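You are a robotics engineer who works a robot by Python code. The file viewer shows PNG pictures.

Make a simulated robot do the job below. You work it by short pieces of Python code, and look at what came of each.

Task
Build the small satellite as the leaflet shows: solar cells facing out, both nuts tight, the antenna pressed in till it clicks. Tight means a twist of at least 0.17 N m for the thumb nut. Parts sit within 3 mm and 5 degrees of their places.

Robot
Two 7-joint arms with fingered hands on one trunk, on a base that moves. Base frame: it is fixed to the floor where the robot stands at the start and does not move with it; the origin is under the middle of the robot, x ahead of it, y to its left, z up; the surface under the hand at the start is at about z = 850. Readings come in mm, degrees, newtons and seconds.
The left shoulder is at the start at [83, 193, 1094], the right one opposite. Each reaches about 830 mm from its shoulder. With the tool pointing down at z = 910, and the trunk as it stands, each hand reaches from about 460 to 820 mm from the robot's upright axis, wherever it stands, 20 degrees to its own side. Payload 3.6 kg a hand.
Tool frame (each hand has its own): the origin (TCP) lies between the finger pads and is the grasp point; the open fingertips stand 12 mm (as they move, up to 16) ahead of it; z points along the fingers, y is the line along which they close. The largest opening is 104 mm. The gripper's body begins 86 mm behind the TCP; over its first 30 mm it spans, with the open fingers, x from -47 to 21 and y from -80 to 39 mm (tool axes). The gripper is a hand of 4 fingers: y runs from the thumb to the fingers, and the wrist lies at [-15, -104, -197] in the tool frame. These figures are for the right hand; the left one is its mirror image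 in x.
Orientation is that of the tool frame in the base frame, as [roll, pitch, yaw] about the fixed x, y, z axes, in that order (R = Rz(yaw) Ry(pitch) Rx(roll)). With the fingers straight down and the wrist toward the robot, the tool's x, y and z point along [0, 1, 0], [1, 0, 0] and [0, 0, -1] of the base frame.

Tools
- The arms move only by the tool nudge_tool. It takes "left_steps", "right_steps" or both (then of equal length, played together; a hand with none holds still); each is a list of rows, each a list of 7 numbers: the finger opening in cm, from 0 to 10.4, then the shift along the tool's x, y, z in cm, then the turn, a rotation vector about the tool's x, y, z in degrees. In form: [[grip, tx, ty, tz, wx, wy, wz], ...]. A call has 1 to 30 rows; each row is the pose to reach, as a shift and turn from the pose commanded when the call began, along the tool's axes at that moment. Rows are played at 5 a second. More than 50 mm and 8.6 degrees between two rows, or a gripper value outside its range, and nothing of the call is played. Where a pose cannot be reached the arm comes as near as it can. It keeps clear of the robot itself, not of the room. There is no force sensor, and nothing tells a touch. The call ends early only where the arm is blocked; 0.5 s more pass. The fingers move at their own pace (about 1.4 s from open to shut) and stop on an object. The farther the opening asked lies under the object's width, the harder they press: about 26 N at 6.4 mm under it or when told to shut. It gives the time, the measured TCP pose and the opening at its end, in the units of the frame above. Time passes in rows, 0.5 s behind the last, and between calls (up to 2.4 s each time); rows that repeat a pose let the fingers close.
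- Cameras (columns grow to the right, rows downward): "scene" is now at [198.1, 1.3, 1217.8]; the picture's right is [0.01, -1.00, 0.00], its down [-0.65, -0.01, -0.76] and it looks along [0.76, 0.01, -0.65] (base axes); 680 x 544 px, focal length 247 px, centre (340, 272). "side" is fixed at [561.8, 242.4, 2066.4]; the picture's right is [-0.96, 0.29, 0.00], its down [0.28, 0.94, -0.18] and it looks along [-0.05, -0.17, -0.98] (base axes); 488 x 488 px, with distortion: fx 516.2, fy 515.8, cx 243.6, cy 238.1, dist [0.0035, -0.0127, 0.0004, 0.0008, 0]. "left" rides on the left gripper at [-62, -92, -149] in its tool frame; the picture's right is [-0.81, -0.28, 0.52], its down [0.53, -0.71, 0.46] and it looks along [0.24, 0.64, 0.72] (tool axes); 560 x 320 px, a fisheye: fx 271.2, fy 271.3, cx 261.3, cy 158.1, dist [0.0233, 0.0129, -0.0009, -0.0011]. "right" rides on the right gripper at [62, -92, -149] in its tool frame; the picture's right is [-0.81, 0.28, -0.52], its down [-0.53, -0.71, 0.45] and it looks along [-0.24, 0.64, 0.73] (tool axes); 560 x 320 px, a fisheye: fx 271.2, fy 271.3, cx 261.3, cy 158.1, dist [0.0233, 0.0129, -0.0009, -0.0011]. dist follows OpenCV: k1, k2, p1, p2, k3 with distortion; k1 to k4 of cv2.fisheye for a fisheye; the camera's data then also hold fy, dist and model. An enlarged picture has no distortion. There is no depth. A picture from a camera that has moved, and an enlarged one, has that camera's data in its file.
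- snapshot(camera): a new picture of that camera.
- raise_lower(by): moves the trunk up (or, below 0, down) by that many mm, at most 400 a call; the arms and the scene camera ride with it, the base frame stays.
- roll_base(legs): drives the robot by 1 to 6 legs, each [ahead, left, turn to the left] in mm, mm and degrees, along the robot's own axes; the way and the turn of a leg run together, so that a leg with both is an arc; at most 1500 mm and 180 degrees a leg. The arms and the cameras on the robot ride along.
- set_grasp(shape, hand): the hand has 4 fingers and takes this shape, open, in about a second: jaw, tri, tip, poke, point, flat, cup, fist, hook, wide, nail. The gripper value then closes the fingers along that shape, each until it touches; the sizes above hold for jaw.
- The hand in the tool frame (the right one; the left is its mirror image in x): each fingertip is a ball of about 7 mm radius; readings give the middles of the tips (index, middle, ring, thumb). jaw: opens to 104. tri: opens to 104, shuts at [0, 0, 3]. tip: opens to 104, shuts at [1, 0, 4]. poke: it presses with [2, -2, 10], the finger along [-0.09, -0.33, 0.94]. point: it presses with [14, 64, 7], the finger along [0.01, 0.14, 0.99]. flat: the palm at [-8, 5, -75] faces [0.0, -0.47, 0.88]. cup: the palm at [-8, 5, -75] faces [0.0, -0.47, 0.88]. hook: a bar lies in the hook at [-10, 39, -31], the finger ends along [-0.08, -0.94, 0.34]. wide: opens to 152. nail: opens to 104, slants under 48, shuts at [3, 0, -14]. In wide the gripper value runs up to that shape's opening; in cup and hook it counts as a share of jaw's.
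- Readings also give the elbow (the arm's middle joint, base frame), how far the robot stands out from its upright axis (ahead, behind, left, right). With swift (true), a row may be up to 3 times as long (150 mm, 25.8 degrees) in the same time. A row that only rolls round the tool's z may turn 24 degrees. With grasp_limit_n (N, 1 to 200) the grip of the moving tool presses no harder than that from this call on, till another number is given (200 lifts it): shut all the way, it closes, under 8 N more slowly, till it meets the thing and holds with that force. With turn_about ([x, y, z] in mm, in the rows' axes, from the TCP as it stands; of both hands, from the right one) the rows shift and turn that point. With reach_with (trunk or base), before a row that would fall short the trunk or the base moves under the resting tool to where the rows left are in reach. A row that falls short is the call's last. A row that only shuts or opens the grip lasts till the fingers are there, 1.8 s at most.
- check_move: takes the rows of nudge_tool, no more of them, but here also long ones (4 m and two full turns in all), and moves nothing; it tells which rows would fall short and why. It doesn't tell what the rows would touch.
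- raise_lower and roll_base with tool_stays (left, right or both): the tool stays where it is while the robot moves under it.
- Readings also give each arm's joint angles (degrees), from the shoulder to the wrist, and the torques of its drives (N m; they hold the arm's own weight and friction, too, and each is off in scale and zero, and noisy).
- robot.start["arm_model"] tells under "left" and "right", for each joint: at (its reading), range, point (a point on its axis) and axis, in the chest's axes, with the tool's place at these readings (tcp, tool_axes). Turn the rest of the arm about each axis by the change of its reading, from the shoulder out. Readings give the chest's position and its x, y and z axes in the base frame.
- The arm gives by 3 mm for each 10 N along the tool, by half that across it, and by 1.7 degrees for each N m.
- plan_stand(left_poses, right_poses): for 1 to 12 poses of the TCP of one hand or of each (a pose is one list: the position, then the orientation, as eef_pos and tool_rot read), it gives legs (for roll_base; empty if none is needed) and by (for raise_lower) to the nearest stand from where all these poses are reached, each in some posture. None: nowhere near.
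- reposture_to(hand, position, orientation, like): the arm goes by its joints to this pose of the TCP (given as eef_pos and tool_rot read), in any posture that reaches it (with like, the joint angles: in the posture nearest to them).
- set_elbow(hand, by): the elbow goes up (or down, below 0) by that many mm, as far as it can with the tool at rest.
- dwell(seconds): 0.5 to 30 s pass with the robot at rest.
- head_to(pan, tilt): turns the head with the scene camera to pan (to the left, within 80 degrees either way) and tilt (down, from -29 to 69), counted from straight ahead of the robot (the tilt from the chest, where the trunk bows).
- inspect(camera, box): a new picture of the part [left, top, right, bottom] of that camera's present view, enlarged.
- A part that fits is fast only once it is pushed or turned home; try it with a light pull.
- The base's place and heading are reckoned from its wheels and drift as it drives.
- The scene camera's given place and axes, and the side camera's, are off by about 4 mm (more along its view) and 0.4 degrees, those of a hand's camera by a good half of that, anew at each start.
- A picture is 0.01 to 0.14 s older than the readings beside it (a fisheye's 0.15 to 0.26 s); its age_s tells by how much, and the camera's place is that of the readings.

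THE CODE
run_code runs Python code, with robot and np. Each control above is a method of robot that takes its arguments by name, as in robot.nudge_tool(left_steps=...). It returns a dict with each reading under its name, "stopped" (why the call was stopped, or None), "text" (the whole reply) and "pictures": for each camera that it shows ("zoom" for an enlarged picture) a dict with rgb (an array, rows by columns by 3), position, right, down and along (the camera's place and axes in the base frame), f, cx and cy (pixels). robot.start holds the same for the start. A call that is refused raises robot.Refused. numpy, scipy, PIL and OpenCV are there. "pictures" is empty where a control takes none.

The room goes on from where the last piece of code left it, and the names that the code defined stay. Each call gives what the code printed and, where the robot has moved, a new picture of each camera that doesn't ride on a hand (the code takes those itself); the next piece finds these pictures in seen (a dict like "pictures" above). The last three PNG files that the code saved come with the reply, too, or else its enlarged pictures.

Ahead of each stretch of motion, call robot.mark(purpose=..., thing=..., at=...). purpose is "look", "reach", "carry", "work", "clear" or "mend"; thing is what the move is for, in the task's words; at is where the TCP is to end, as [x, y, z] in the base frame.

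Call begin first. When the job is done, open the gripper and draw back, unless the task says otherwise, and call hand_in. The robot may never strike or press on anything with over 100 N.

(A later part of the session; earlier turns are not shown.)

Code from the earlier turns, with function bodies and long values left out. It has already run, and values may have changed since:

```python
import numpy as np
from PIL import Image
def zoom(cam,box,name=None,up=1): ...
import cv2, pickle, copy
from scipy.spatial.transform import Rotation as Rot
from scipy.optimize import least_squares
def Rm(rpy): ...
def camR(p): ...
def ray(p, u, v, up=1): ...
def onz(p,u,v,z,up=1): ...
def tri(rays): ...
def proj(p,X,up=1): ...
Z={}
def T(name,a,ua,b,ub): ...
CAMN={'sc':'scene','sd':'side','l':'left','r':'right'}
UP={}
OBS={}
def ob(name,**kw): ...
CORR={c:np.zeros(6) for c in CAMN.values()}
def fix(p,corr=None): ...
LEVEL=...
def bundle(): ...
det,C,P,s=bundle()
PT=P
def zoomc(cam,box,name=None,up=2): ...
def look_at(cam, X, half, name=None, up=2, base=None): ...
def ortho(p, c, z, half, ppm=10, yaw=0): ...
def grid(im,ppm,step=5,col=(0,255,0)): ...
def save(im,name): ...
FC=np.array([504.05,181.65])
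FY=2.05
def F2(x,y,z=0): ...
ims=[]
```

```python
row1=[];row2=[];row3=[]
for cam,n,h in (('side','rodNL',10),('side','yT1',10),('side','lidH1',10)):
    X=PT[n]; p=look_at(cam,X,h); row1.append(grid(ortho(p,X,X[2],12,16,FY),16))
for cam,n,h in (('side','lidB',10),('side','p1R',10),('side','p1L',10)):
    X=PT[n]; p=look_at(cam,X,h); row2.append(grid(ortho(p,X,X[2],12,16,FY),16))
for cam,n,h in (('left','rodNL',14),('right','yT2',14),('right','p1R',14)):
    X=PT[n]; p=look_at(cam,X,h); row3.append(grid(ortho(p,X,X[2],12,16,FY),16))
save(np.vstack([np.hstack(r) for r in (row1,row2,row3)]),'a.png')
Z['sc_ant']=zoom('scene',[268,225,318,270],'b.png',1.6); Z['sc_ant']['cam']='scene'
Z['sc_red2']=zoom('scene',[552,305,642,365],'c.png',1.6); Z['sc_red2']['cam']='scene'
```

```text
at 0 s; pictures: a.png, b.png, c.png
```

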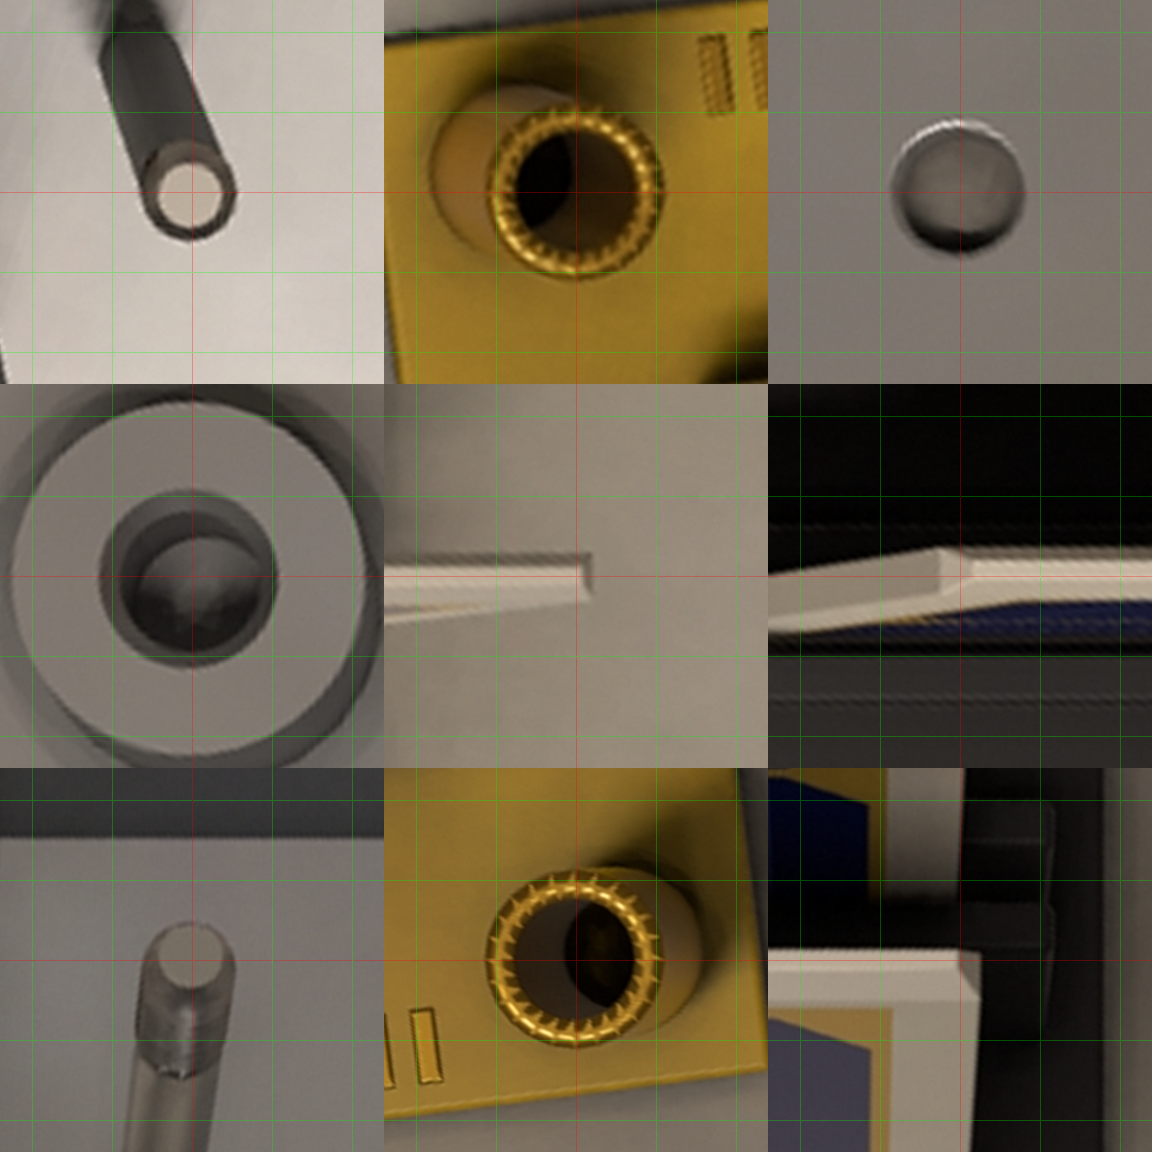

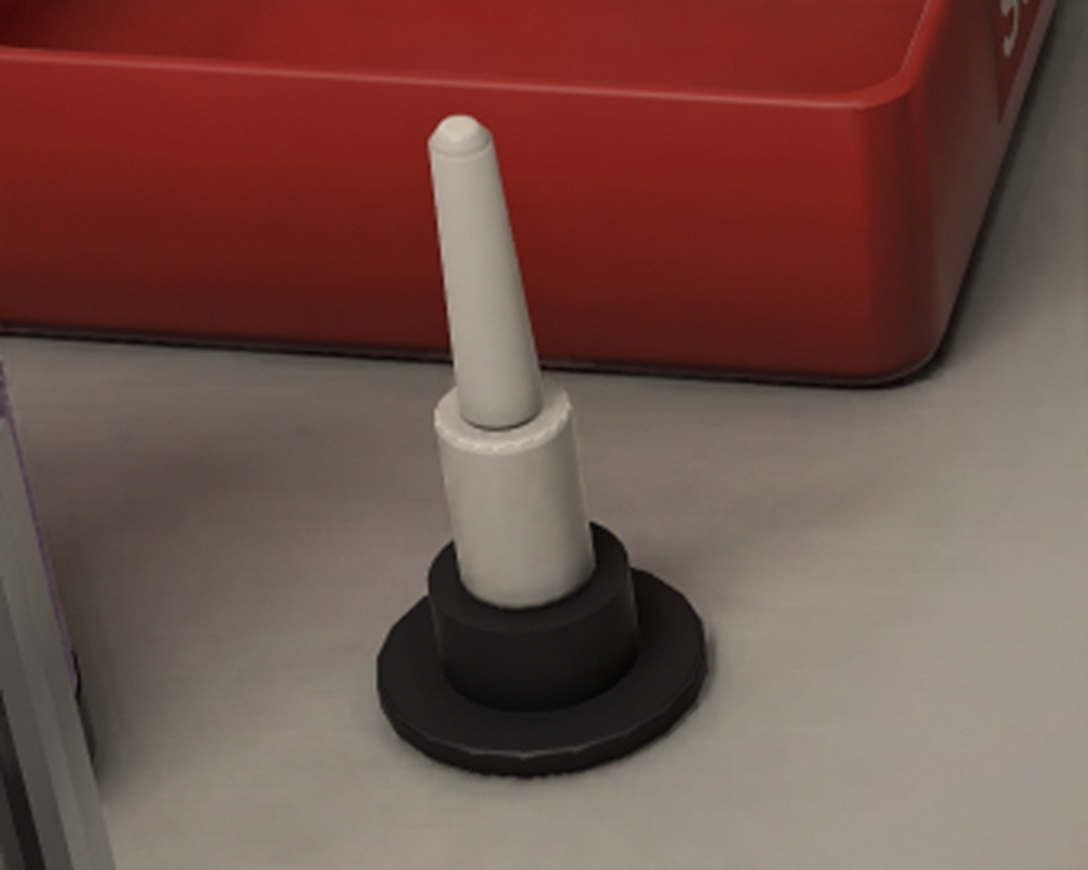

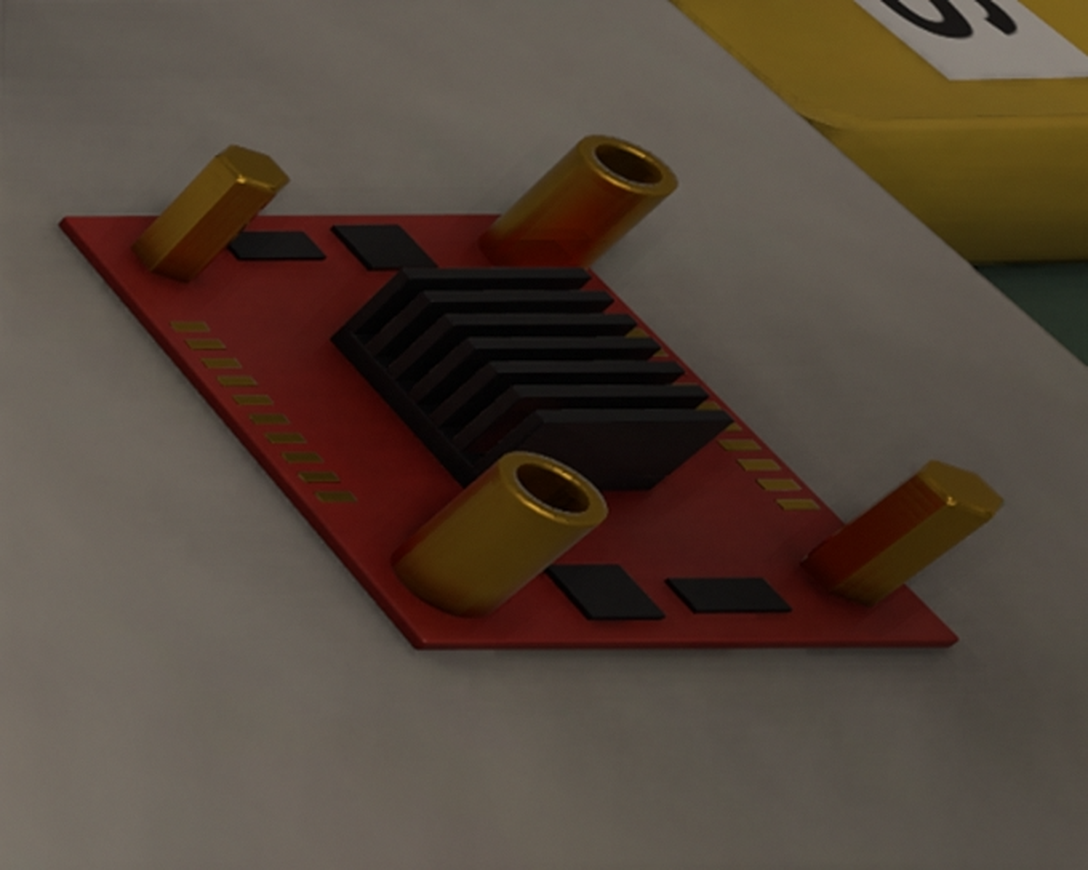

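```python
p=fix(Z['sc_red2'])
for n,uv,z in (('rT1',(553,488),872.85),('rT2',(628,165),872.85),('rH1',(962,486),872.85),('rH2',(253,166),872.85),('rNL',(417,645),849.9),('rNR',(959,640),849.9),('rFL',(61,217),849.9),
   ('hs1',(539,421),865),('hs2',(735,421),865),('hs3',(584,268),865),('hs4',(404,268),865),('hsb',(331,338),849.9),('hsb2',(648,489),849.9)):
    PT[n]=onz(p,*uv,z,1.6); print(n,PT[n])
Z['sd_nutL']=zoom('side',[315,385,343,413],'a.png',1); Z['sd_nutL']['cam']='side'
Z['sd_nutR']=zoom('side',[205,102,233,130],'b.png',1); Z['sd_nutR']['cam']='side'
Z['sd_ant']=zoom('side',[166,276,214,338],'c.png',1); Z['sd_ant']['cam']='side'
```

```text
rT1 [ 437.33 -402.01  872.85]
rT2 [ 491.93 -454.71  872.85]
rH1 [ 438.18 -455.49  872.85]
rH2 [ 491.21 -400.68  872.85]
rNL [ 428.35 -392.64  849.9 ]
rNR [ 429.84 -465.31  849.9 ]
rFL [ 500.32 -392.19  849.9 ]
hs1 [ 453.36 -417.75  865.  ]
hs2 [ 453.63 -444.37  865.  ]
hs3 [ 479.5  -444.12  865.  ]
hs4 [ 479.24 -418.5   865.  ]
hsb [ 478.3  -416.96  849.9 ]
hsb2 [ 453.   -442.63  849.9 ]
at 0 s; pictures: a.png, b.png, c.png
```

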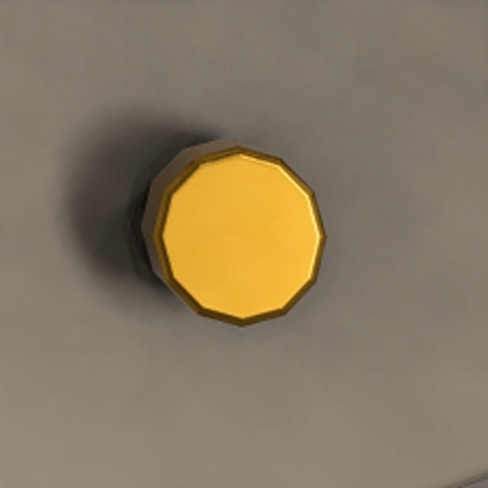

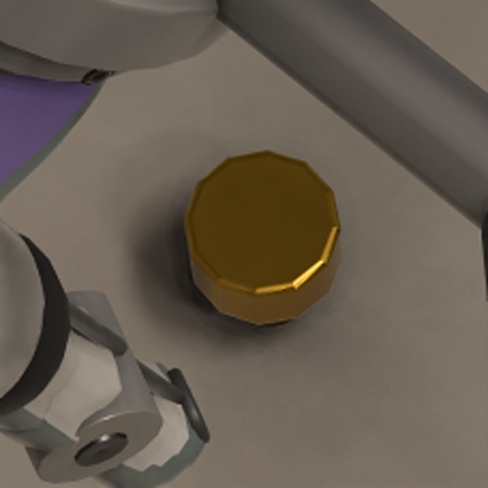

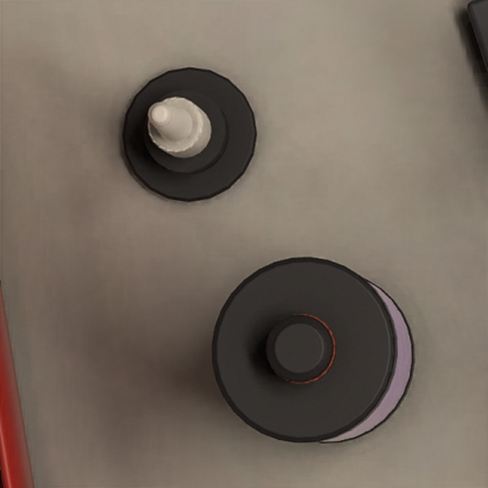

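```python
def TT(*a):
    return tri([ray(fix(Z[k]),*uv,up) for k,uv,up in a])
print('nutL',TT(('sd_nutL',(240,236),1),('sc_nut',(273,256),1)))
print('nutR',TT(('sd_nutR',(263,222),1),('sc_red',(166,381),1.6)))
print('antTip',TT(('sd_ant',(160,116),1),('sc_ant',(459,122),1.6)))
print('can top',TT(('sd_ant',(298,348),1),('sc_far',(558,341),1.6)))
print('can lid',TT(('sd_ant',(304,350),1),('sc_far',(569,385),1.6)))
def side_view(p,c,half=30,zc=None,ppm=10):
    # vertical plane through c, facing the camera
    d=np.array(c)-p['position']; d[2]=0; d/=np.linalg.norm(d); r=np.array([d[1],-d[0],0])
    n=int(2*half*ppm); a=(np.arange(n)+.5)/ppm-half
    V,U=np.meshgrid(a,a,indexing='ij')
    X=np.array(c)+U.reshape(-1,1)*r+V.reshape(-1,1)*np.array([0,0,-1.])
    uv=proj(p,X).reshape(n,n,2).astype(np.float32)-0.5
    return cv2.remap(p['rgb'],uv[...,0],uv[...,1],cv2.INTER_CUBIC)
nL=TT(('sd_nutL',(240,236),1),('sc_nut',(273,256),1))[0]
nR=TT(('sd_nutR',(263,222),1),('sc_red',(166,381),1.6))[0]
aT=TT(('sd_ant',(160,116),1),('sc_ant',(459,122),1.6))[0]
a=grid(side_view(fix(Z['sc_ant']),[aT[0],aT[1],885],50,ppm=8),8)
b=grid(side_view(fix(Z['sc_nut']),[nL[0],nL[1],860],25,ppm=16),16)
save(np.hstack([a,b]),'a.png')
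# table edges, scrubber, leaflet
S0=dict(robot.start['pictures']['scene']); S0['cam']='scene'; S0f=fix(S0)
for n,uv in (('table NL',(10,387)),('table NR',(678,372)),('table FL',(190,202)),('scrub NL',(451,295)),('scrub NR',(550,293)),('leaflet L',(342,240)),('leaflet R',(505,238))):
    print(n,onz(S0f,*uv,848.3))
```

```text
nutL (array([416.95, 439.6 , 872.97]), [0.09, 0.09])
nutR (array([ 459.99, -275.82,  872.37]), [0.45, 0.45])
antTip (array([667.1 , 117.83, 926.17]), [0.24, 0.24])
can top (array([644.98, 192.62, 960.93]), [0.0, 0.0])
can lid (array([644.6 , 192.93, 947.21]), [0.1, 0.1])
table NL [364.48 482.59 848.3 ]
table NR [ 397.45 -508.26  848.3 ]
table FL [974.09 507.75 848.3 ]
scrub NL [ 555.57 -217.47  848.3 ]
scrub NR [ 563.12 -419.57  848.3 ]
leaflet L [752.17   2.54 848.3 ]
leaflet R [ 765.5  -428.22  848.3 ]
at 0 s; pictures: a.png
```

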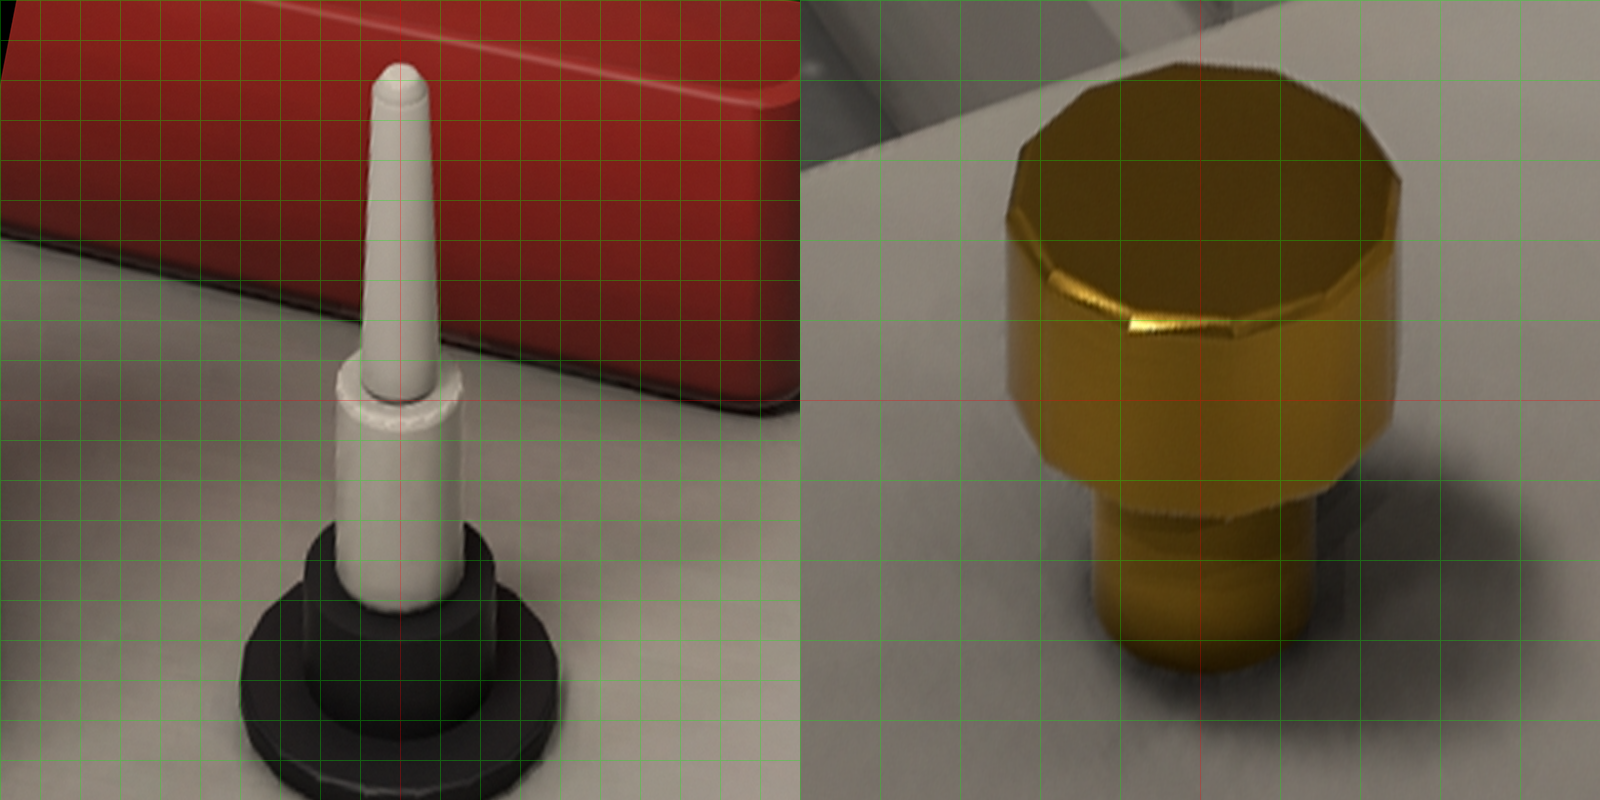

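```python
AM=robot.start['arm_model']; ST=robot.start
def chest(st): 
    Rc=np.array(st['chest axes']).T
    return np.array(st['chest position']),Rc
def rv(a,t):
    K=np.array([[0,-a[2],a[1]],[a[2],0,-a[0]],[-a[1],a[0],0]]); return np.eye(3)+np.sin(t)*K+(1-np.cos(t))*K@K
def fk(h,q,ch=None,full=False):
    m=AM[h]; pc,Rc=chest(ST) if ch is None else ch
    R=np.eye(3); t=np.zeros(3); pts=[]; axs=[]
    for i in range(7):
        a=np.array(m['axis'][i]); a=a/np.linalg.norm(a); p=np.array(m['point'][i])
        pts.append(pc+Rc@(R@p+t)); axs.append(Rc@R@a)
        Ri=rv(a,np.radians(q[i]-m['at'][i]))
        t=R@(p-Ri@p)+t; R=R@Ri
    P=pc+Rc@(R@np.array(m['tcp'])+t); Rt=Rc@R@np.array(m['tool_axes']).T
    return (P,Rt,np.array(pts),np.array(axs)) if full else (P,Rt)
for h in ('left','right'):
    P_,R_,pts,axs=fk(h,ST[h+'_joint angles'],full=True); print(P_,Rot.from_matrix(R_).as_euler('xyz',degrees=True)); print(pts)
def Rdown(yaw,tilt=0):
    # yaw 0: fingers on the +x side, thumb toward the robot
    return Rot.from_euler('z',yaw,degrees=True).as_matrix()@np.array([[0,1,0],[1,0,0],[0,0,-1.]]).T@Rot.from_euler('x',tilt,degrees=True).as_matrix()
def ik(h,P,R,q0,ch=None,it=60,marg=2):
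    lo,hi=np.array(AM[h]['range']).T; lo=lo+marg; hi=hi-marg
    q=np.clip(np.array(q0,float),lo,hi)
    for k in range(it):
        p,r,pts,axs=fk(h,q,ch,True)
        e=np.r_[(P-p)/300,Rot.from_matrix(R@r.T).as_rotvec()]
        if np.linalg.norm(e)<1e-3: return q,0.0
        J=np.vstack([np.cross(axs,p-pts).T/300,axs.T])
        free=np.ones(7,bool)
        for _ in range(4):
            Jf=J*free; dq=np.degrees(Jf.T@np.linalg.solve(Jf@Jf.T+1e-3*np.eye(6),e))
            bad=((q<=lo+1e-6)&(dq<0))|((q>=hi-1e-6)&(dq>0))
            if not bad.any(): break
            free&=~bad
        m=np.abs(dq).max()
        if m>20: dq*=20/m
        q=np.clip(q+dq,lo,hi)
    return q,float(np.linalg.norm(e))
def sweep(h,P,q0,ch=None,y0=0):
    q,e=ik(h,np.array(P,float),Rdown(y0),q0,ch,200); out={}
    if e>0: return ('no',round(e,3))
    for s in (1,-1):
        qq=q.copy(); y=y0
        while abs(y)<300:
            q2,e=ik(h,np.array(P,float),Rdown(y+5*s),qq,ch)
            if e>0: break
            qq=q2; y+=5*s
        out[s]=(y,qq.round())
    return out
for h in ('left','right'):
    for P_ in ([504,182,900],[504,182,990],[504,182,1070],[511,-126,860],[481,7,860],[465,-428,860],[585,-40,945],[687,-37,945],[667,118,875],[761,370,860],[894,316,860],[417,440,866],[460,-276,866]):
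        print(h,P_,sweep(h,P_,ST[h+'_joint angles']))
```

```text
[ 403.99  286.82 1104.31] [-179.95   -0.04   90.02]
[[  83.18  125.4  1093.41]
 [  83.18  193.4  1093.41]
 [ 118.03  279.81 1084.5 ]
 [ 215.88  477.22 1087.26]
 [ 255.33  433.85 1164.08]
 [ 299.72  301.68 1301.66]
 [ 332.75  301.72 1257.63]]
[ 563.66 -143.42 1132.33] [179.96   0.04  90.02]
[[  83.18 -123.8  1093.41]
 [  83.18 -191.8  1093.41]
 [ 157.83 -246.94 1105.62]
 [ 343.64 -355.75 1152.12]
 [ 397.17 -302.76 1212.65]
 [ 459.08 -158.3  1329.51]
 [ 492.2  -158.3  1285.58]]
left [504, 182, 900] {1: (125, array([ 156.,   12., -144.,   86.,  127.,  -92.,  170.])), -1: (-220, array([ 138.,   25., -113.,   79.,  113., -113., -170.]))}
left [504, 182, 990] {1: (135, array([ 164.,   11., -144.,   78.,  137., -103.,  170.])), -1: (-205, array([ 155.,   19., -130.,   71.,  136., -113., -168.]))}
left [504, 182, 1070] {1: (100, array([ 168.,   21., -124.,   88.,  113., -113.,  148.])), -1: (-155, array([ 160.,   24., -132.,   59.,  159., -113., -127.]))}
left [511, -126, 860] {1: (65, array([ 123.,  -20.,  -97.,   59.,   70., -113.,  140.])), -1: (-150, array([ 115.,  -15.,  -75.,   27.,  107., -102., -104.]))}
left [481, 7, 860] {1: (115, array([ 152.,  -17., -144.,   73.,  142.,  -88.,  170.])), -1: (-235, array([ 129.,   -1., -107.,   69.,  110., -113., -167.]))}
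left [465, -428, 860] ('no', 0.901)
left [585, -40, 945] {1: (85, array([ 136.,  -18., -109.,   38.,   90., -113.,  133.])), -1: (-125, array([ 121.,   -4.,  -59.,   27.,   99., -104.,  -89.]))}
left [687, -37, 945] {1: (45, array([123., -18., -66.,  25.,  31., -96.,  81.])), -1: (-70, array([120.,  -2., -52.,  26.,  80., -77., -47.]))}
left [667, 118, 875] {1: (90, array([ 115.,   -6.,  -65.,   27.,   30., -111.,  113.])), -1: (-90, array([114.,  11., -50.,  23.,  88., -90., -82.]))}
left [761, 370, 860] ('no', 0.008)
left [894, 316, 860] ('no', 0.518)
left [417, 440, 866] {1: (140, array([ 142.,   67., -120.,   98.,   88., -113.,  168.])), -1: (-185, array([ 140.,   64., -120.,   82.,  106., -113., -169.]))}
left [460, -276, 866] ('no', 0.176)
right [504, 182, 900] {1: (70, array([ 120.,    6.,  -85.,   85., -100.,   58., -170.])), -1: (-35, array([ 118.,  -21.,  -84.,   67., -131.,  113.,  -67.]))}
right [504, 182, 990] {1: (65, array([ 120.,    3.,  -68.,   84., -105.,   75., -166.])), -1: (-35, array([ 134.,  -21.,  -84.,   63., -116.,  113.,  -69.]))}
right [504, 182, 1070] {1: (65, array([ 126.,   -1.,  -60.,   77., -101.,   83., -169.])), -1: (-30, array([ 144.,  -21.,  -80.,   58., -111.,  113.,  -79.]))}
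right [511, -126, 860] {1: (50, array([ 127.,   57., -102.,  114.,  -98.,   45., -170.])), -1: (-300, array([ 143.,   53., -123.,  110.,  -77.,   34.,  168.]))}
right [481, 7, 860] {1: (65, array([ 110.,   38.,  -81.,  113., -105.,   58., -170.])), -1: (-290, array([ 155.,   23., -139.,  111.,  -59.,   13.,  169.]))}
right [465, -428, 860] {1: (5, array([  87.,   97.,  -64.,  112., -100.,   44., -163.])), -1: (-300, array([ 138.,   85., -113.,   86.,  -53.,   65.,  110.]))}
right [585, -40, 945] {1: (45, array([ 112.,   34.,  -66.,   96., -106.,   73., -166.])), -1: (-115, array([ 141.,  -15., -137.,   34.,  -56.,  113.,  -31.]))}
right [687, -37, 945] {1: (35, array([ 128.,   23.,  -90.,   66.,  -92.,   57., -170.])), -1: (-65, array([ 125.,  -14.,  -73.,   23., -142.,  102.,  -86.]))}
right [667, 118, 875] {1: (40, array([ 113.,   -0.,  -73.,   53., -116.,   61., -168.])), -1: (-25, array([ 117.,  -19.,  -79.,   34., -141.,   84., -102.]))}
right [761, 370, 860] ('no', 0.739)
right [894, 316, 860] ('no', 1.197)
right [417, 440, 866] ('no', 1.238)
right [460, -276, 866] {1: (30, array([  89.,   85.,  -61.,  125., -102.,   52., -168.])), -1: (-300, array([ 138.,   81., -112.,  112.,  -68.,   51.,  142.]))}
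at 0 s; pictures: none, as the robot has not moved
```

```python
def pose(P,R): return [float(v) for v in P]+[float(v) for v in Rot.from_matrix(R).as_euler('xyz',degrees=True)]
def ps(l=None,r=None):
    kw={}
    if l: kw['left_poses']=[pose(p,Rdown(y)) for p,y in l]
    if r: kw['right_poses']=[pose(p,Rdown(y)) for p,y in r]
    try:
        o=robot.plan_stand(**kw); print(o['text'])
    except Exception as e: print('ERR',e)
ps(l=[([894,316,860],0)])
ps(l=[([894,316,860],45),([894,316,1000],45)])
ps(l=[([894,316,860],0),([894,316,1000],0),([504,182,1000],0),([504,182,940],0)])
ps(l=[([894,316,860],0),([894,316,1000],0),([504,182,1000],-90),([504,182,940],-90),([761,370,860],30)])
ps(l=[([761,370,860],30),([504,182,1000],0)])
ps(l=[([894,316,860],0),([504,182,1000],0)],r=[([465,-428,860],0),([504,182,1000],0)])
ps(l=[([550,182,1070],180),([550,182,980],180)])
ps(l=[([550,182,1070],-180),([550,182,980],-180),([687,-37,945],0)])
```

```text
legs: [[225.0, 150.0, 0.0]]
by: 0.0
legs: [[225.0, 75.0, 0.0], [0.0, 0.0, -15.0]]
by: 100.0
legs: [[150.0, 150.0, 0.0], [0.0, 0.0, -30.0]]
by: -200.0
legs: [[150.0, 75.0, 0.0], [0.0, 0.0, -30.0]]
by: -100.0
legs: [[150.0, 0.0, 0.0]]
by: -100.0
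legs: [[150.0, 225.0, 0.0], [0.0, 0.0, -15.0]]
by: 0.0
legs: [[150.0, 0.0, 0.0]]
by: 0.0
legs: [[150.0, 0.0, 0.0]]
by: 0.0
at 0 s; pictures: scene, side
```

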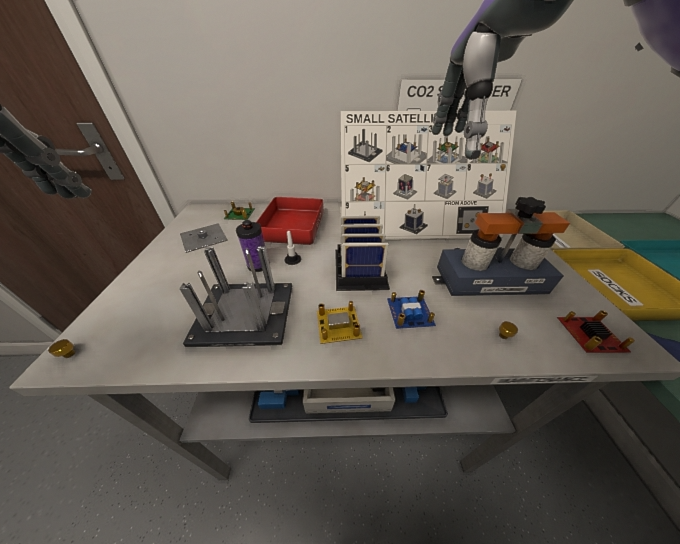

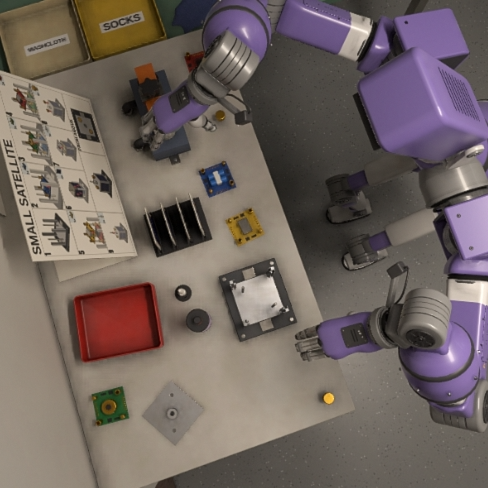

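```python
robot.mark(purpose='reach',thing='blue board',at=[511,-126,862])
r=robot.set_grasp(shape='tri',hand='right'); print(r['text']); ST1=r
p1=zoomc('scene',[400,0,560,165],'a.png',1.6)
p2=zoomc('side',[120,40,260,180],'b.png',2)
p3=zoomc('right',[190,60,420,320],'c.png',2)
```

```text
time_s: 0.9
left_eef_pos: [403.4, 286.3, 1104.1]
left_tool_rot: [-180.0, 0.1, 89.9]
left_grip_width: 103.7
left_shape: jaw
left_fingertips: [[-6.0, 57.9, 3.0], [11.1, 58.9, 3.8], [28.0, 59.6, 0.5], [0.6, -59.5, 1.6]]
left_joint angles: [108.6, 67.4, -22.2, 127.3, 86.6, -115.2, 48.2]
left_joint torques: [8.02, 2.66, 4.83, -1.23, -0.62, 0.55, 0.06]
left_elbow: [213.6, 474.3, 1084.7]
right_eef_pos: [563.1, -144.4, 1132.7]
right_tool_rot: [179.9, 0.0, 90.0]
right_grip_width: 102.0
right_shape: tri
right_fingertips: [[7.4, 58.3, 3.8], [-9.1, 59.4, 4.0], [-24.9, -7.2, -49.7], [-0.2, -59.1, 1.6]]
right_joint angles: [132.3, 36.1, -57.3, 96.0, -111.3, 106.6, -129.7]
right_joint torques: [17.13, -1.59, 5.47, -0.1, -0.53, -0.52, 0.07]
right_elbow: [344.2, -355.8, 1154.2]
trunk travel left (down, up): [-325.0, 211.0]
robot x, y, heading: [-1.7, -0.7, -0.0]
stands out: [639.0, 279.0, 554.0, 434.0]
chest position: [66.3, 0.8, 1104.3]
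chest axes: [[0.8388, 0.0, -0.5444], [0.0, 1.0, 0.0], [0.5444, 0.0, 0.8388]]
head pan, tilt: [0.8, 40.8]
at 1 s; pictures: scene, side, a.png, b.png, c.png
```

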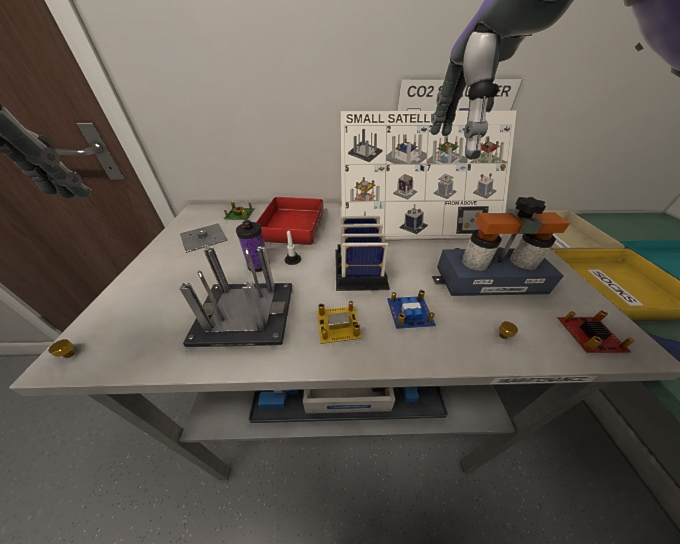

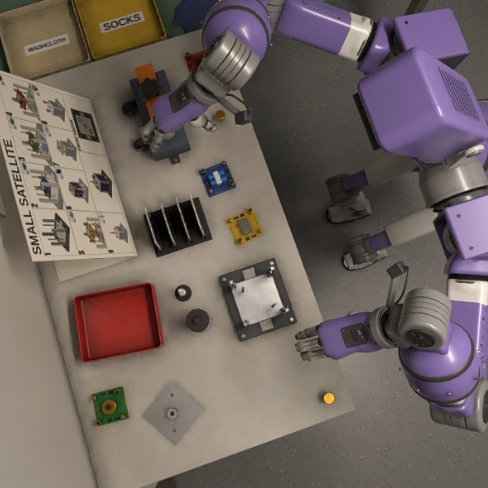

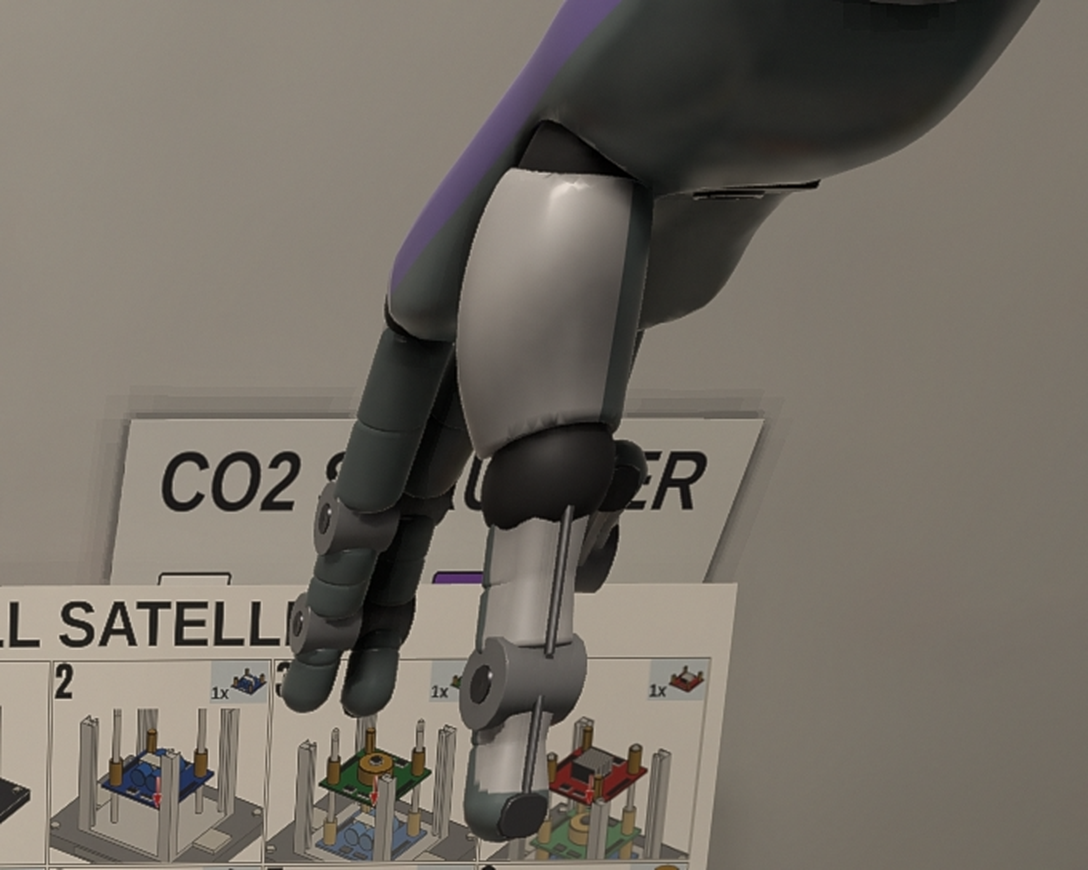

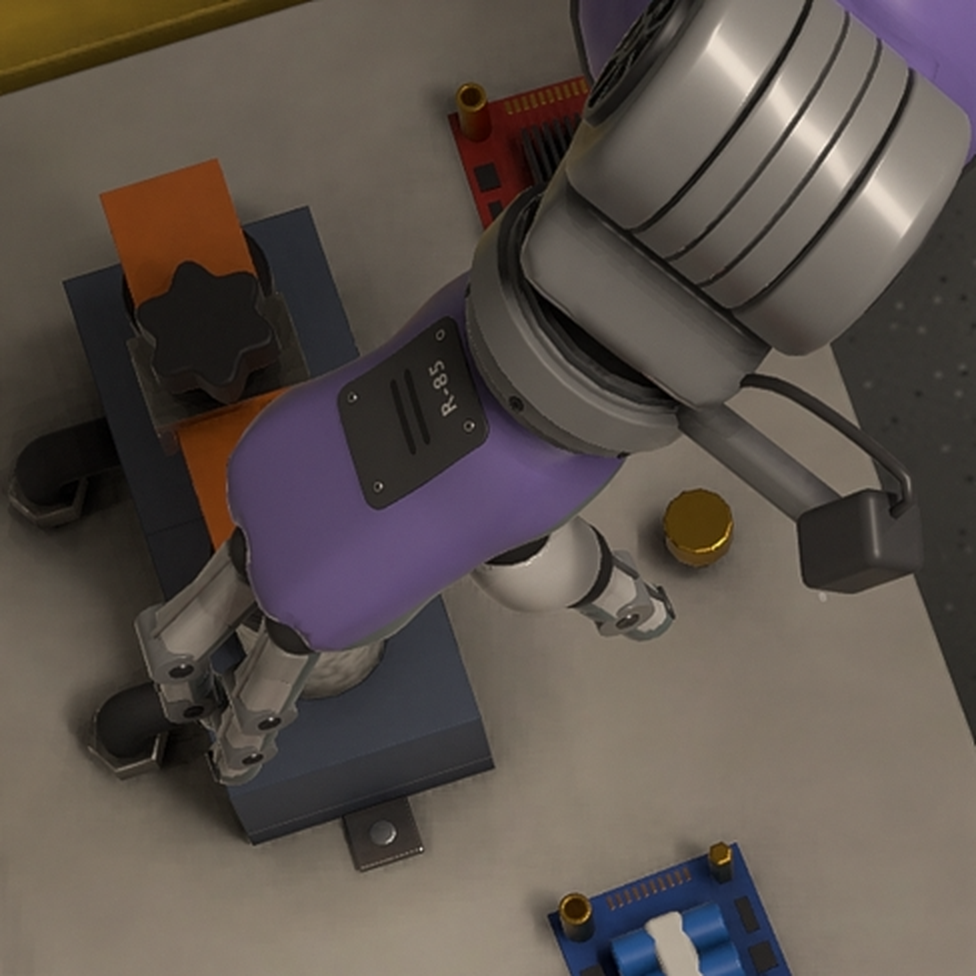

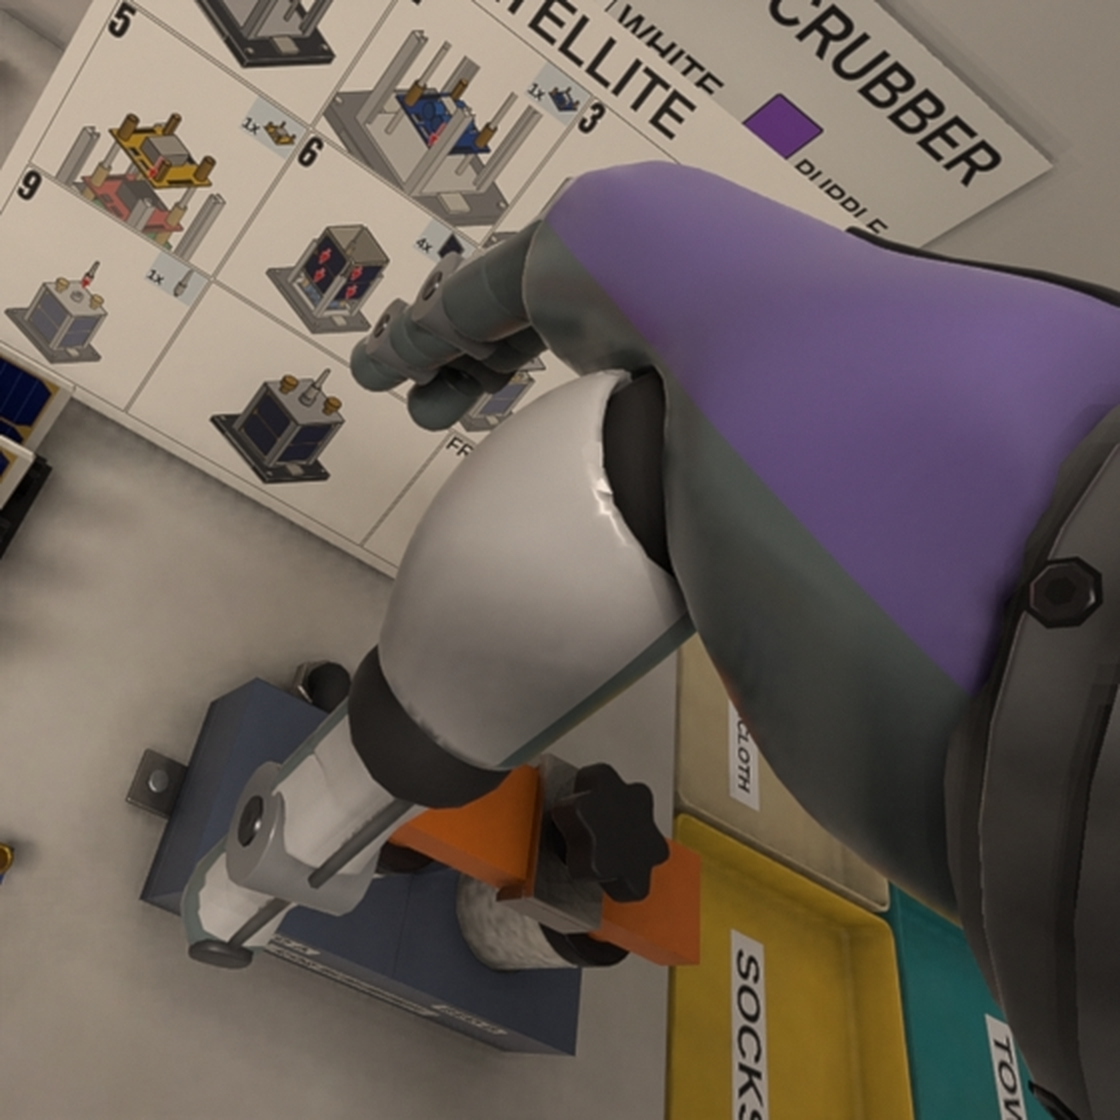

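```python
def tool(st,h): return np.array(st[h+'_eef_pos']),Rm(st[h+'_tool_rot'])
def tips(st,h):
    p,R=tool(st,h); return p+np.array(st[h+'_fingertips'])@R.T
def overlay(p,balls=(),lines=(),up=2,pts=()):
    im=cv2.resize(p['rgb'],None,fx=up,fy=up,interpolation=cv2.INTER_CUBIC)
    for X,rad in balls:
        d=np.array(X)-p['position']; d/=np.linalg.norm(d); a=np.cross(d,[0.1,0.2,1]); a/=np.linalg.norm(a); b=np.cross(d,a)
        t=np.linspace(0,2*np.pi,40)[:,None]
        uv=proj(p,X+rad*(np.cos(t)*a+np.sin(t)*b),up)-.5
        cv2.polylines(im,[np.round(uv*16).astype(np.int32)],True,(0,255,0),1,cv2.LINE_AA,4)
    for L in lines:
        uv=proj(p,np.array(L),up)-.5
        cv2.polylines(im,[np.round(uv*16).astype(np.int32)],False,(0,255,255),1,cv2.LINE_AA,4)
    for X in pts:
        u,v=proj(p,X,up)[0]-.5; cv2.drawMarker(im,(int(round(u)),int(round(v))),(255,0,255),cv2.MARKER_CROSS,10,1)
    return im
tp=tips(ST1,'right'); tl=tips(ST1,'left')
B=[(t,7) for t in tp]+[(t,7) for t in tl]
def sq(im,n=560): return cv2.resize(im,(int(im.shape[1]*n/im.shape[0]),n),interpolation=cv2.INTER_AREA)
a=[sq(overlay(look_at('scene',tp[[0,3]].mean(0),38),B)),sq(overlay(look_at('side',tp[0],18),B)),sq(overlay(look_at('side',tp[3],18),B))]
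b=[sq(overlay(look_at('scene',tl[0],38),B)),sq(overlay(look_at('right',tp[0],35),B)),sq(overlay(look_at('right',tp[3],45),B))]
w=min(np.hstack(a).shape[1],np.hstack(b).shape[1])
save(np.vstack([np.hstack(a)[:,:w],np.hstack(b)[:,:w]]),'a.png')
bc=(PT['bT1']+PT['bT2']+PT['bH1']+PT['bH2'])/4; d=PT['bT2']-PT['bT1']; byaw=np.degrees(np.arctan2(d[1],d[0]))+45; print(bc,byaw)
o1=grid(ortho(look_at('side',bc,20),bc,857,38,9,byaw),9)
o2=grid(ortho(look_at('right',bc,35),bc,857,38,9,byaw),9)
save(np.hstack([o1,o2]),'b.png')
```

```text
[ 511.34 -126.25  872.85] 5.034605141552518
at 1 s; pictures: a.png, b.png
```

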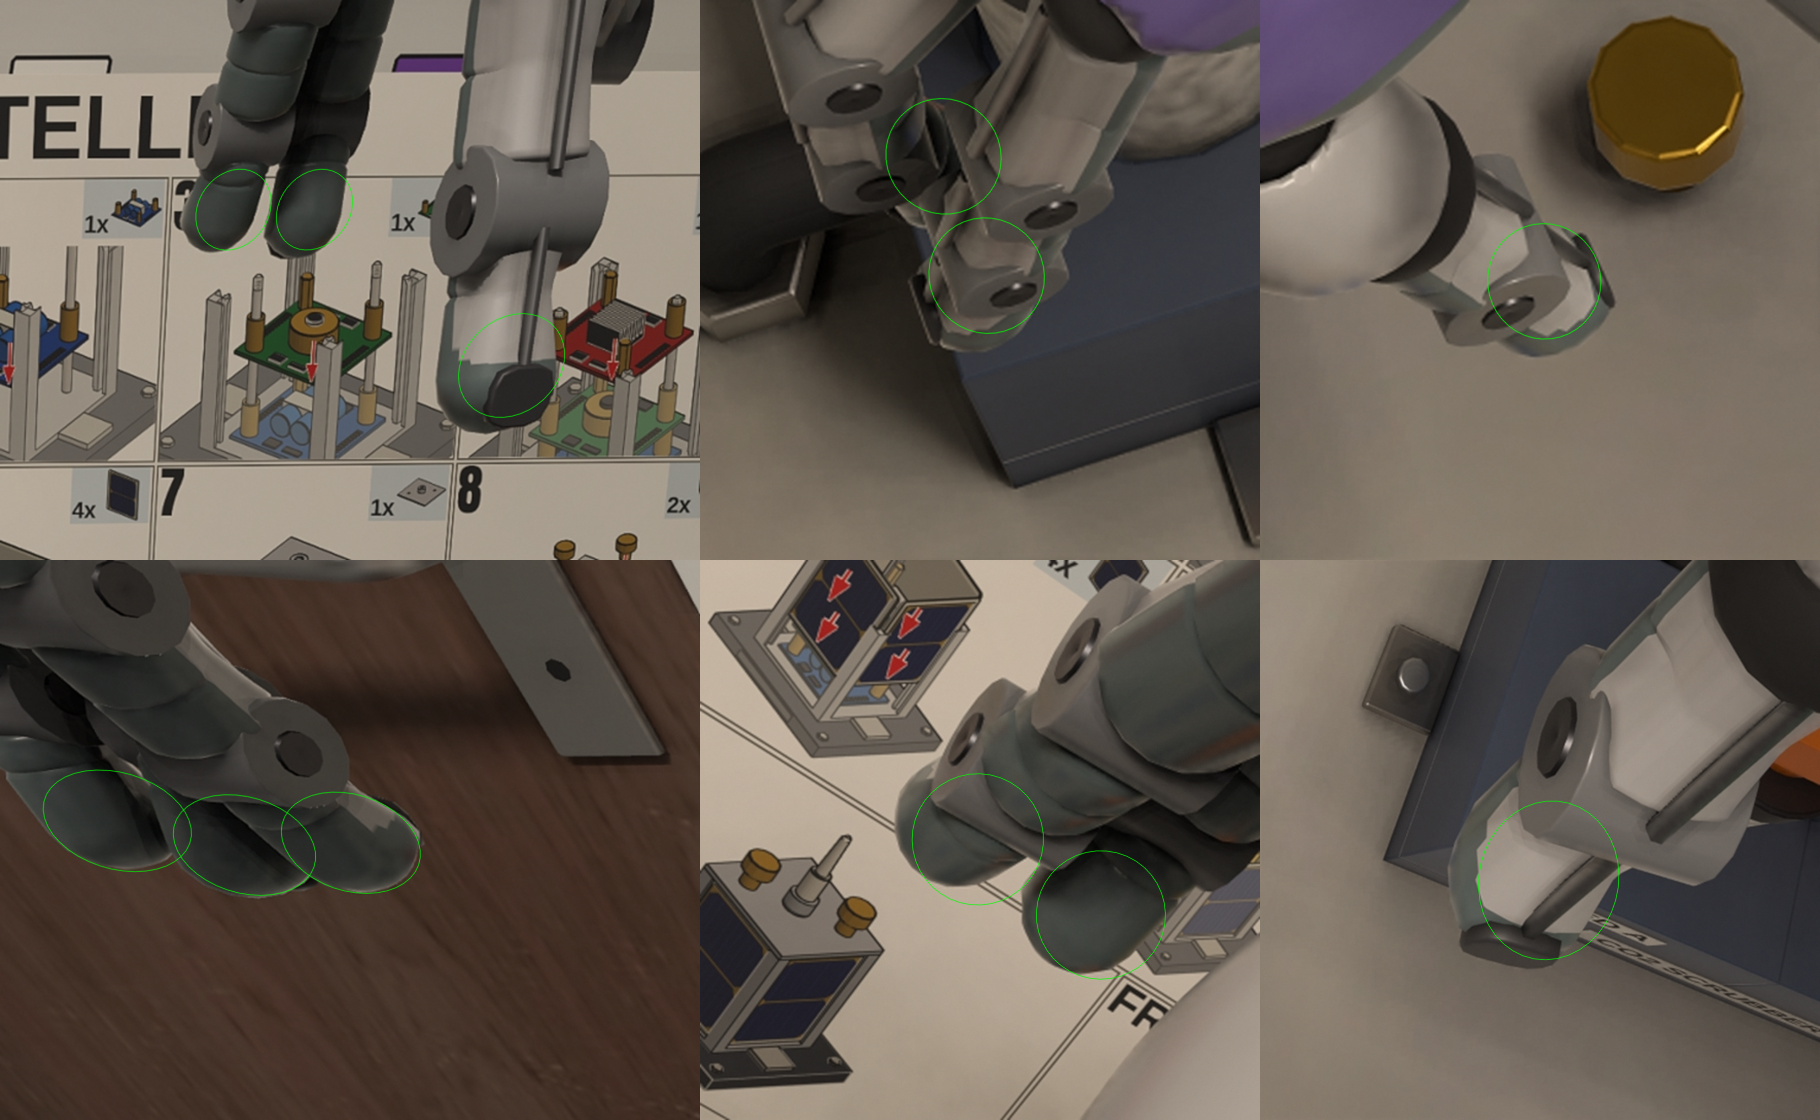

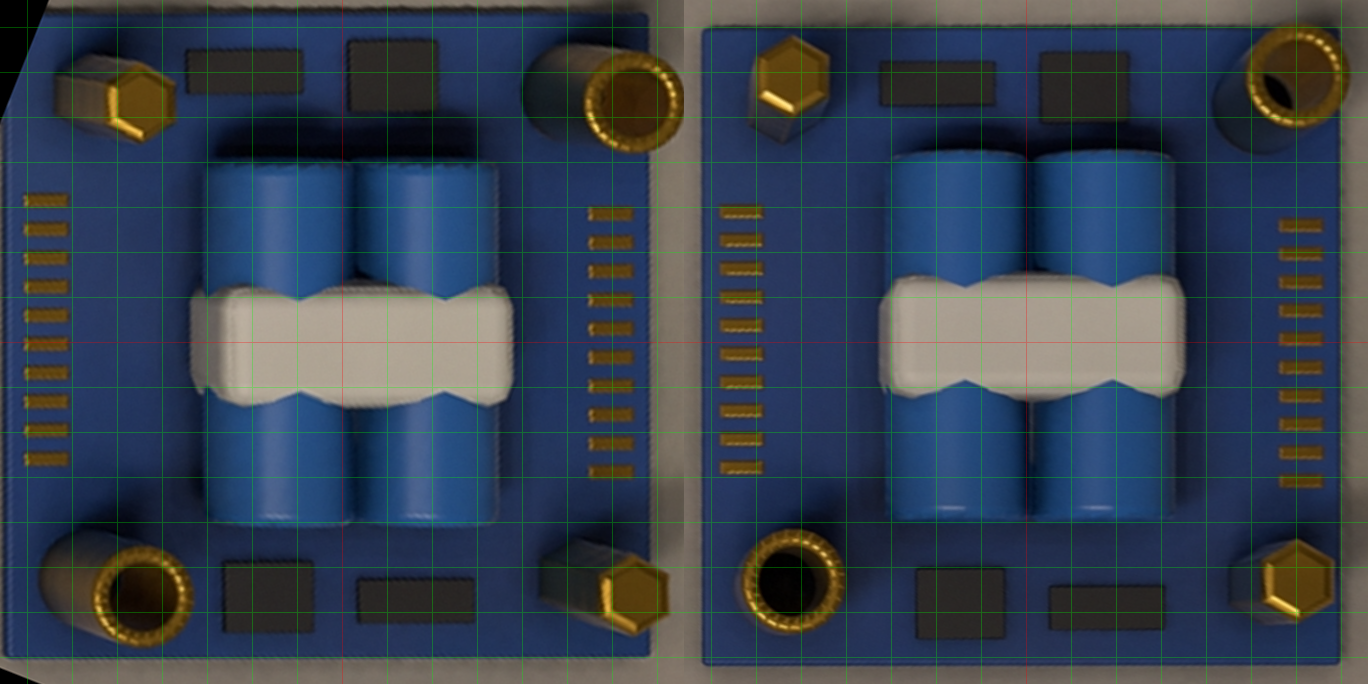

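```python
from scipy.spatial.transform import Slerp
CMD={'right':[np.array([563.66,-143.5,1132.5]),Rdown(0),102.],'left':[np.array([403.9,286.6,1104.2]),Rdown(0),103.7]}
LAST={'st':ST1}
def yaw_of(R): return np.degrees(np.arctan2(R[1,1],R[0,1]))
def plan(h,way,v=40.,w=8.,rnd=40.,acc=14.,vend=None,n=None,start=None):
    """way: list of (P,R,grip); rounded corners, eased speed. Gives a list of (P,R,grip), one per row"""
    W=[tuple(CMD[h]) if start is None else start]+[(np.array(p,float),R,g) for p,R,g in way]
    # dense polyline in (position, cumulative parameter)
    D=[]
    for (p0,R0,g0),(p1,R1,g1) in zip(W[:-1],W[1:]):
        rvec=Rot.from_matrix(R1@R0.T).as_rotvec()
        L=max(np.hypot(np.linalg.norm(p1-p0),np.degrees(np.linalg.norm(rvec))*v/w),1e-3); D.append(L)
    S=np.r_[0,np.cumsum(D)]; tot=S[-1]
    Ps=np.array([x[0] for x in W]); G=np.array([x[2] for x in W]); sl=Slerp(S,Rot.from_matrix([x[1] for x in W]))
    def lin(s): return np.array([np.interp(s,S,Ps[:,k]) for k in range(3)])
    def at(s):
        p=lin(s)
        for i in range(1,len(W)-1):
            r=min(rnd,D[i-1]/2,D[i]/2)
            if abs(s-S[i])<r:
                t=(s-S[i]+r)/(2*r); p=(1-t)**2*lin(S[i]-r)+2*t*(1-t)*Ps[i]+t*t*lin(S[i]+r)
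        return p,sl(min(max(s,0),tot)).as_matrix(),float(np.interp(s,S,G))
    ss=np.linspace(0,tot,600); ve=acc*0.25 if vend is None else vend
    vel=np.minimum(v,np.minimum(np.sqrt(2*acc*ss+(acc*.25)**2),np.sqrt(2*acc*(tot-ss)+ve**2)))
    t=np.r_[0,np.cumsum(np.diff(ss)/(0.5*(vel[1:]+vel[:-1])))]
    N=max(1,int(np.ceil(t[-1]))) if n is None else n
    return [at(np.interp(t[-1]*(k+1)/N,t,ss)) for k in range(N)]
def rows_of(h,path,base=None):
    P0,R0,_=CMD[h] if base is None else base
    return [[round(float(g)/10,3)]+[float(x) for x in (R0.T@(p-P0))/10]+[float(x) for x in np.degrees(Rot.from_matrix(R0.T@R).as_rotvec())] for p,R,g in path]
def brief(r,hs=('left','right')):
    print('t',r['time_s'],'stopped:',r['stopped'],'| base',r['robot x, y, heading'],'chest',r['chest position'])
    for h in hs:
        p,R=tool(r,h); e=p-CMD[h][0]; er=np.degrees(Rot.from_matrix(R@CMD[h][1].T).as_rotvec())
        print(' ',h,p,'yaw %.1f'%yaw_of(R),'err',e,er,'grip',r[h+'_grip_width'],'\n    tips',r[h+'_fingertips'],'\n    q',r[h+'_joint angles'],'elbow',r[h+'_elbow'],'\n    tq',r[h+'_joint torques'])
def play(left=None,right=None,show=True,**kw):
    paths={h:p for h,p in (('left',left),('right',right)) if p is not None}
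    N=max(len(p) for p in paths.values())
    for h in paths: paths[h]=list(paths[h])+[paths[h][-1]]*(N-len(paths[h]))
    for i in range(0,N,30):
        a={h+'_steps':rows_of(h,p[i:i+30]) for h,p in paths.items()}
        r=robot.nudge_tool(**a,**kw); LAST['st']=r
        for h,p in paths.items(): CMD[h]=list(p[i:i+30][-1])
        extra=[k for k in r if k not in ST1]
        if extra: print('EXTRA',{k:r[k] for k in extra})
        if r['stopped']: print(r['text']); break
    if show: brief(r,paths.keys())
    return r
def check(left=None,right=None):
    a={}
    for h,p in (('left',left),('right',right)):
        if p is not None:
            q=p if len(p)<=30 else [p[int(round(i))] for i in np.linspace(0,len(p)-1,30)]
            a[h+'_steps']=rows_of(h,q)
    r=robot.check_move(**a); print(r['text']); return r
def grip(h,g,n=1,**kw):
    p,R,_=CMD[h]; return play(**{h:[(p,R,g)]*n},**kw)
path=plan('right',[([bc[0],bc[1],960],Rdown(byaw),54),([bc[0],bc[1],900],Rdown(byaw),54)])
print(len(path)); 
check(right=path+plan('right',[([bc[0],bc[1],864],Rdown(byaw),54),([bc[0],bc[1],1010],Rdown(byaw),54),([504,182,1020],Rdown(2),54),([504,182,950],Rdown(2),54)],start=path[-1]))
```

```text
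9
every row is in reach
right fingertips at the last pose, as now bent (base frame): [[562.0, 191.0, 947.0], [563.0, 175.0, 946.0], [498.0, 156.0, 1000.0], [445.0, 179.0, 948.0]]
at 1 s; pictures: scene, side
```

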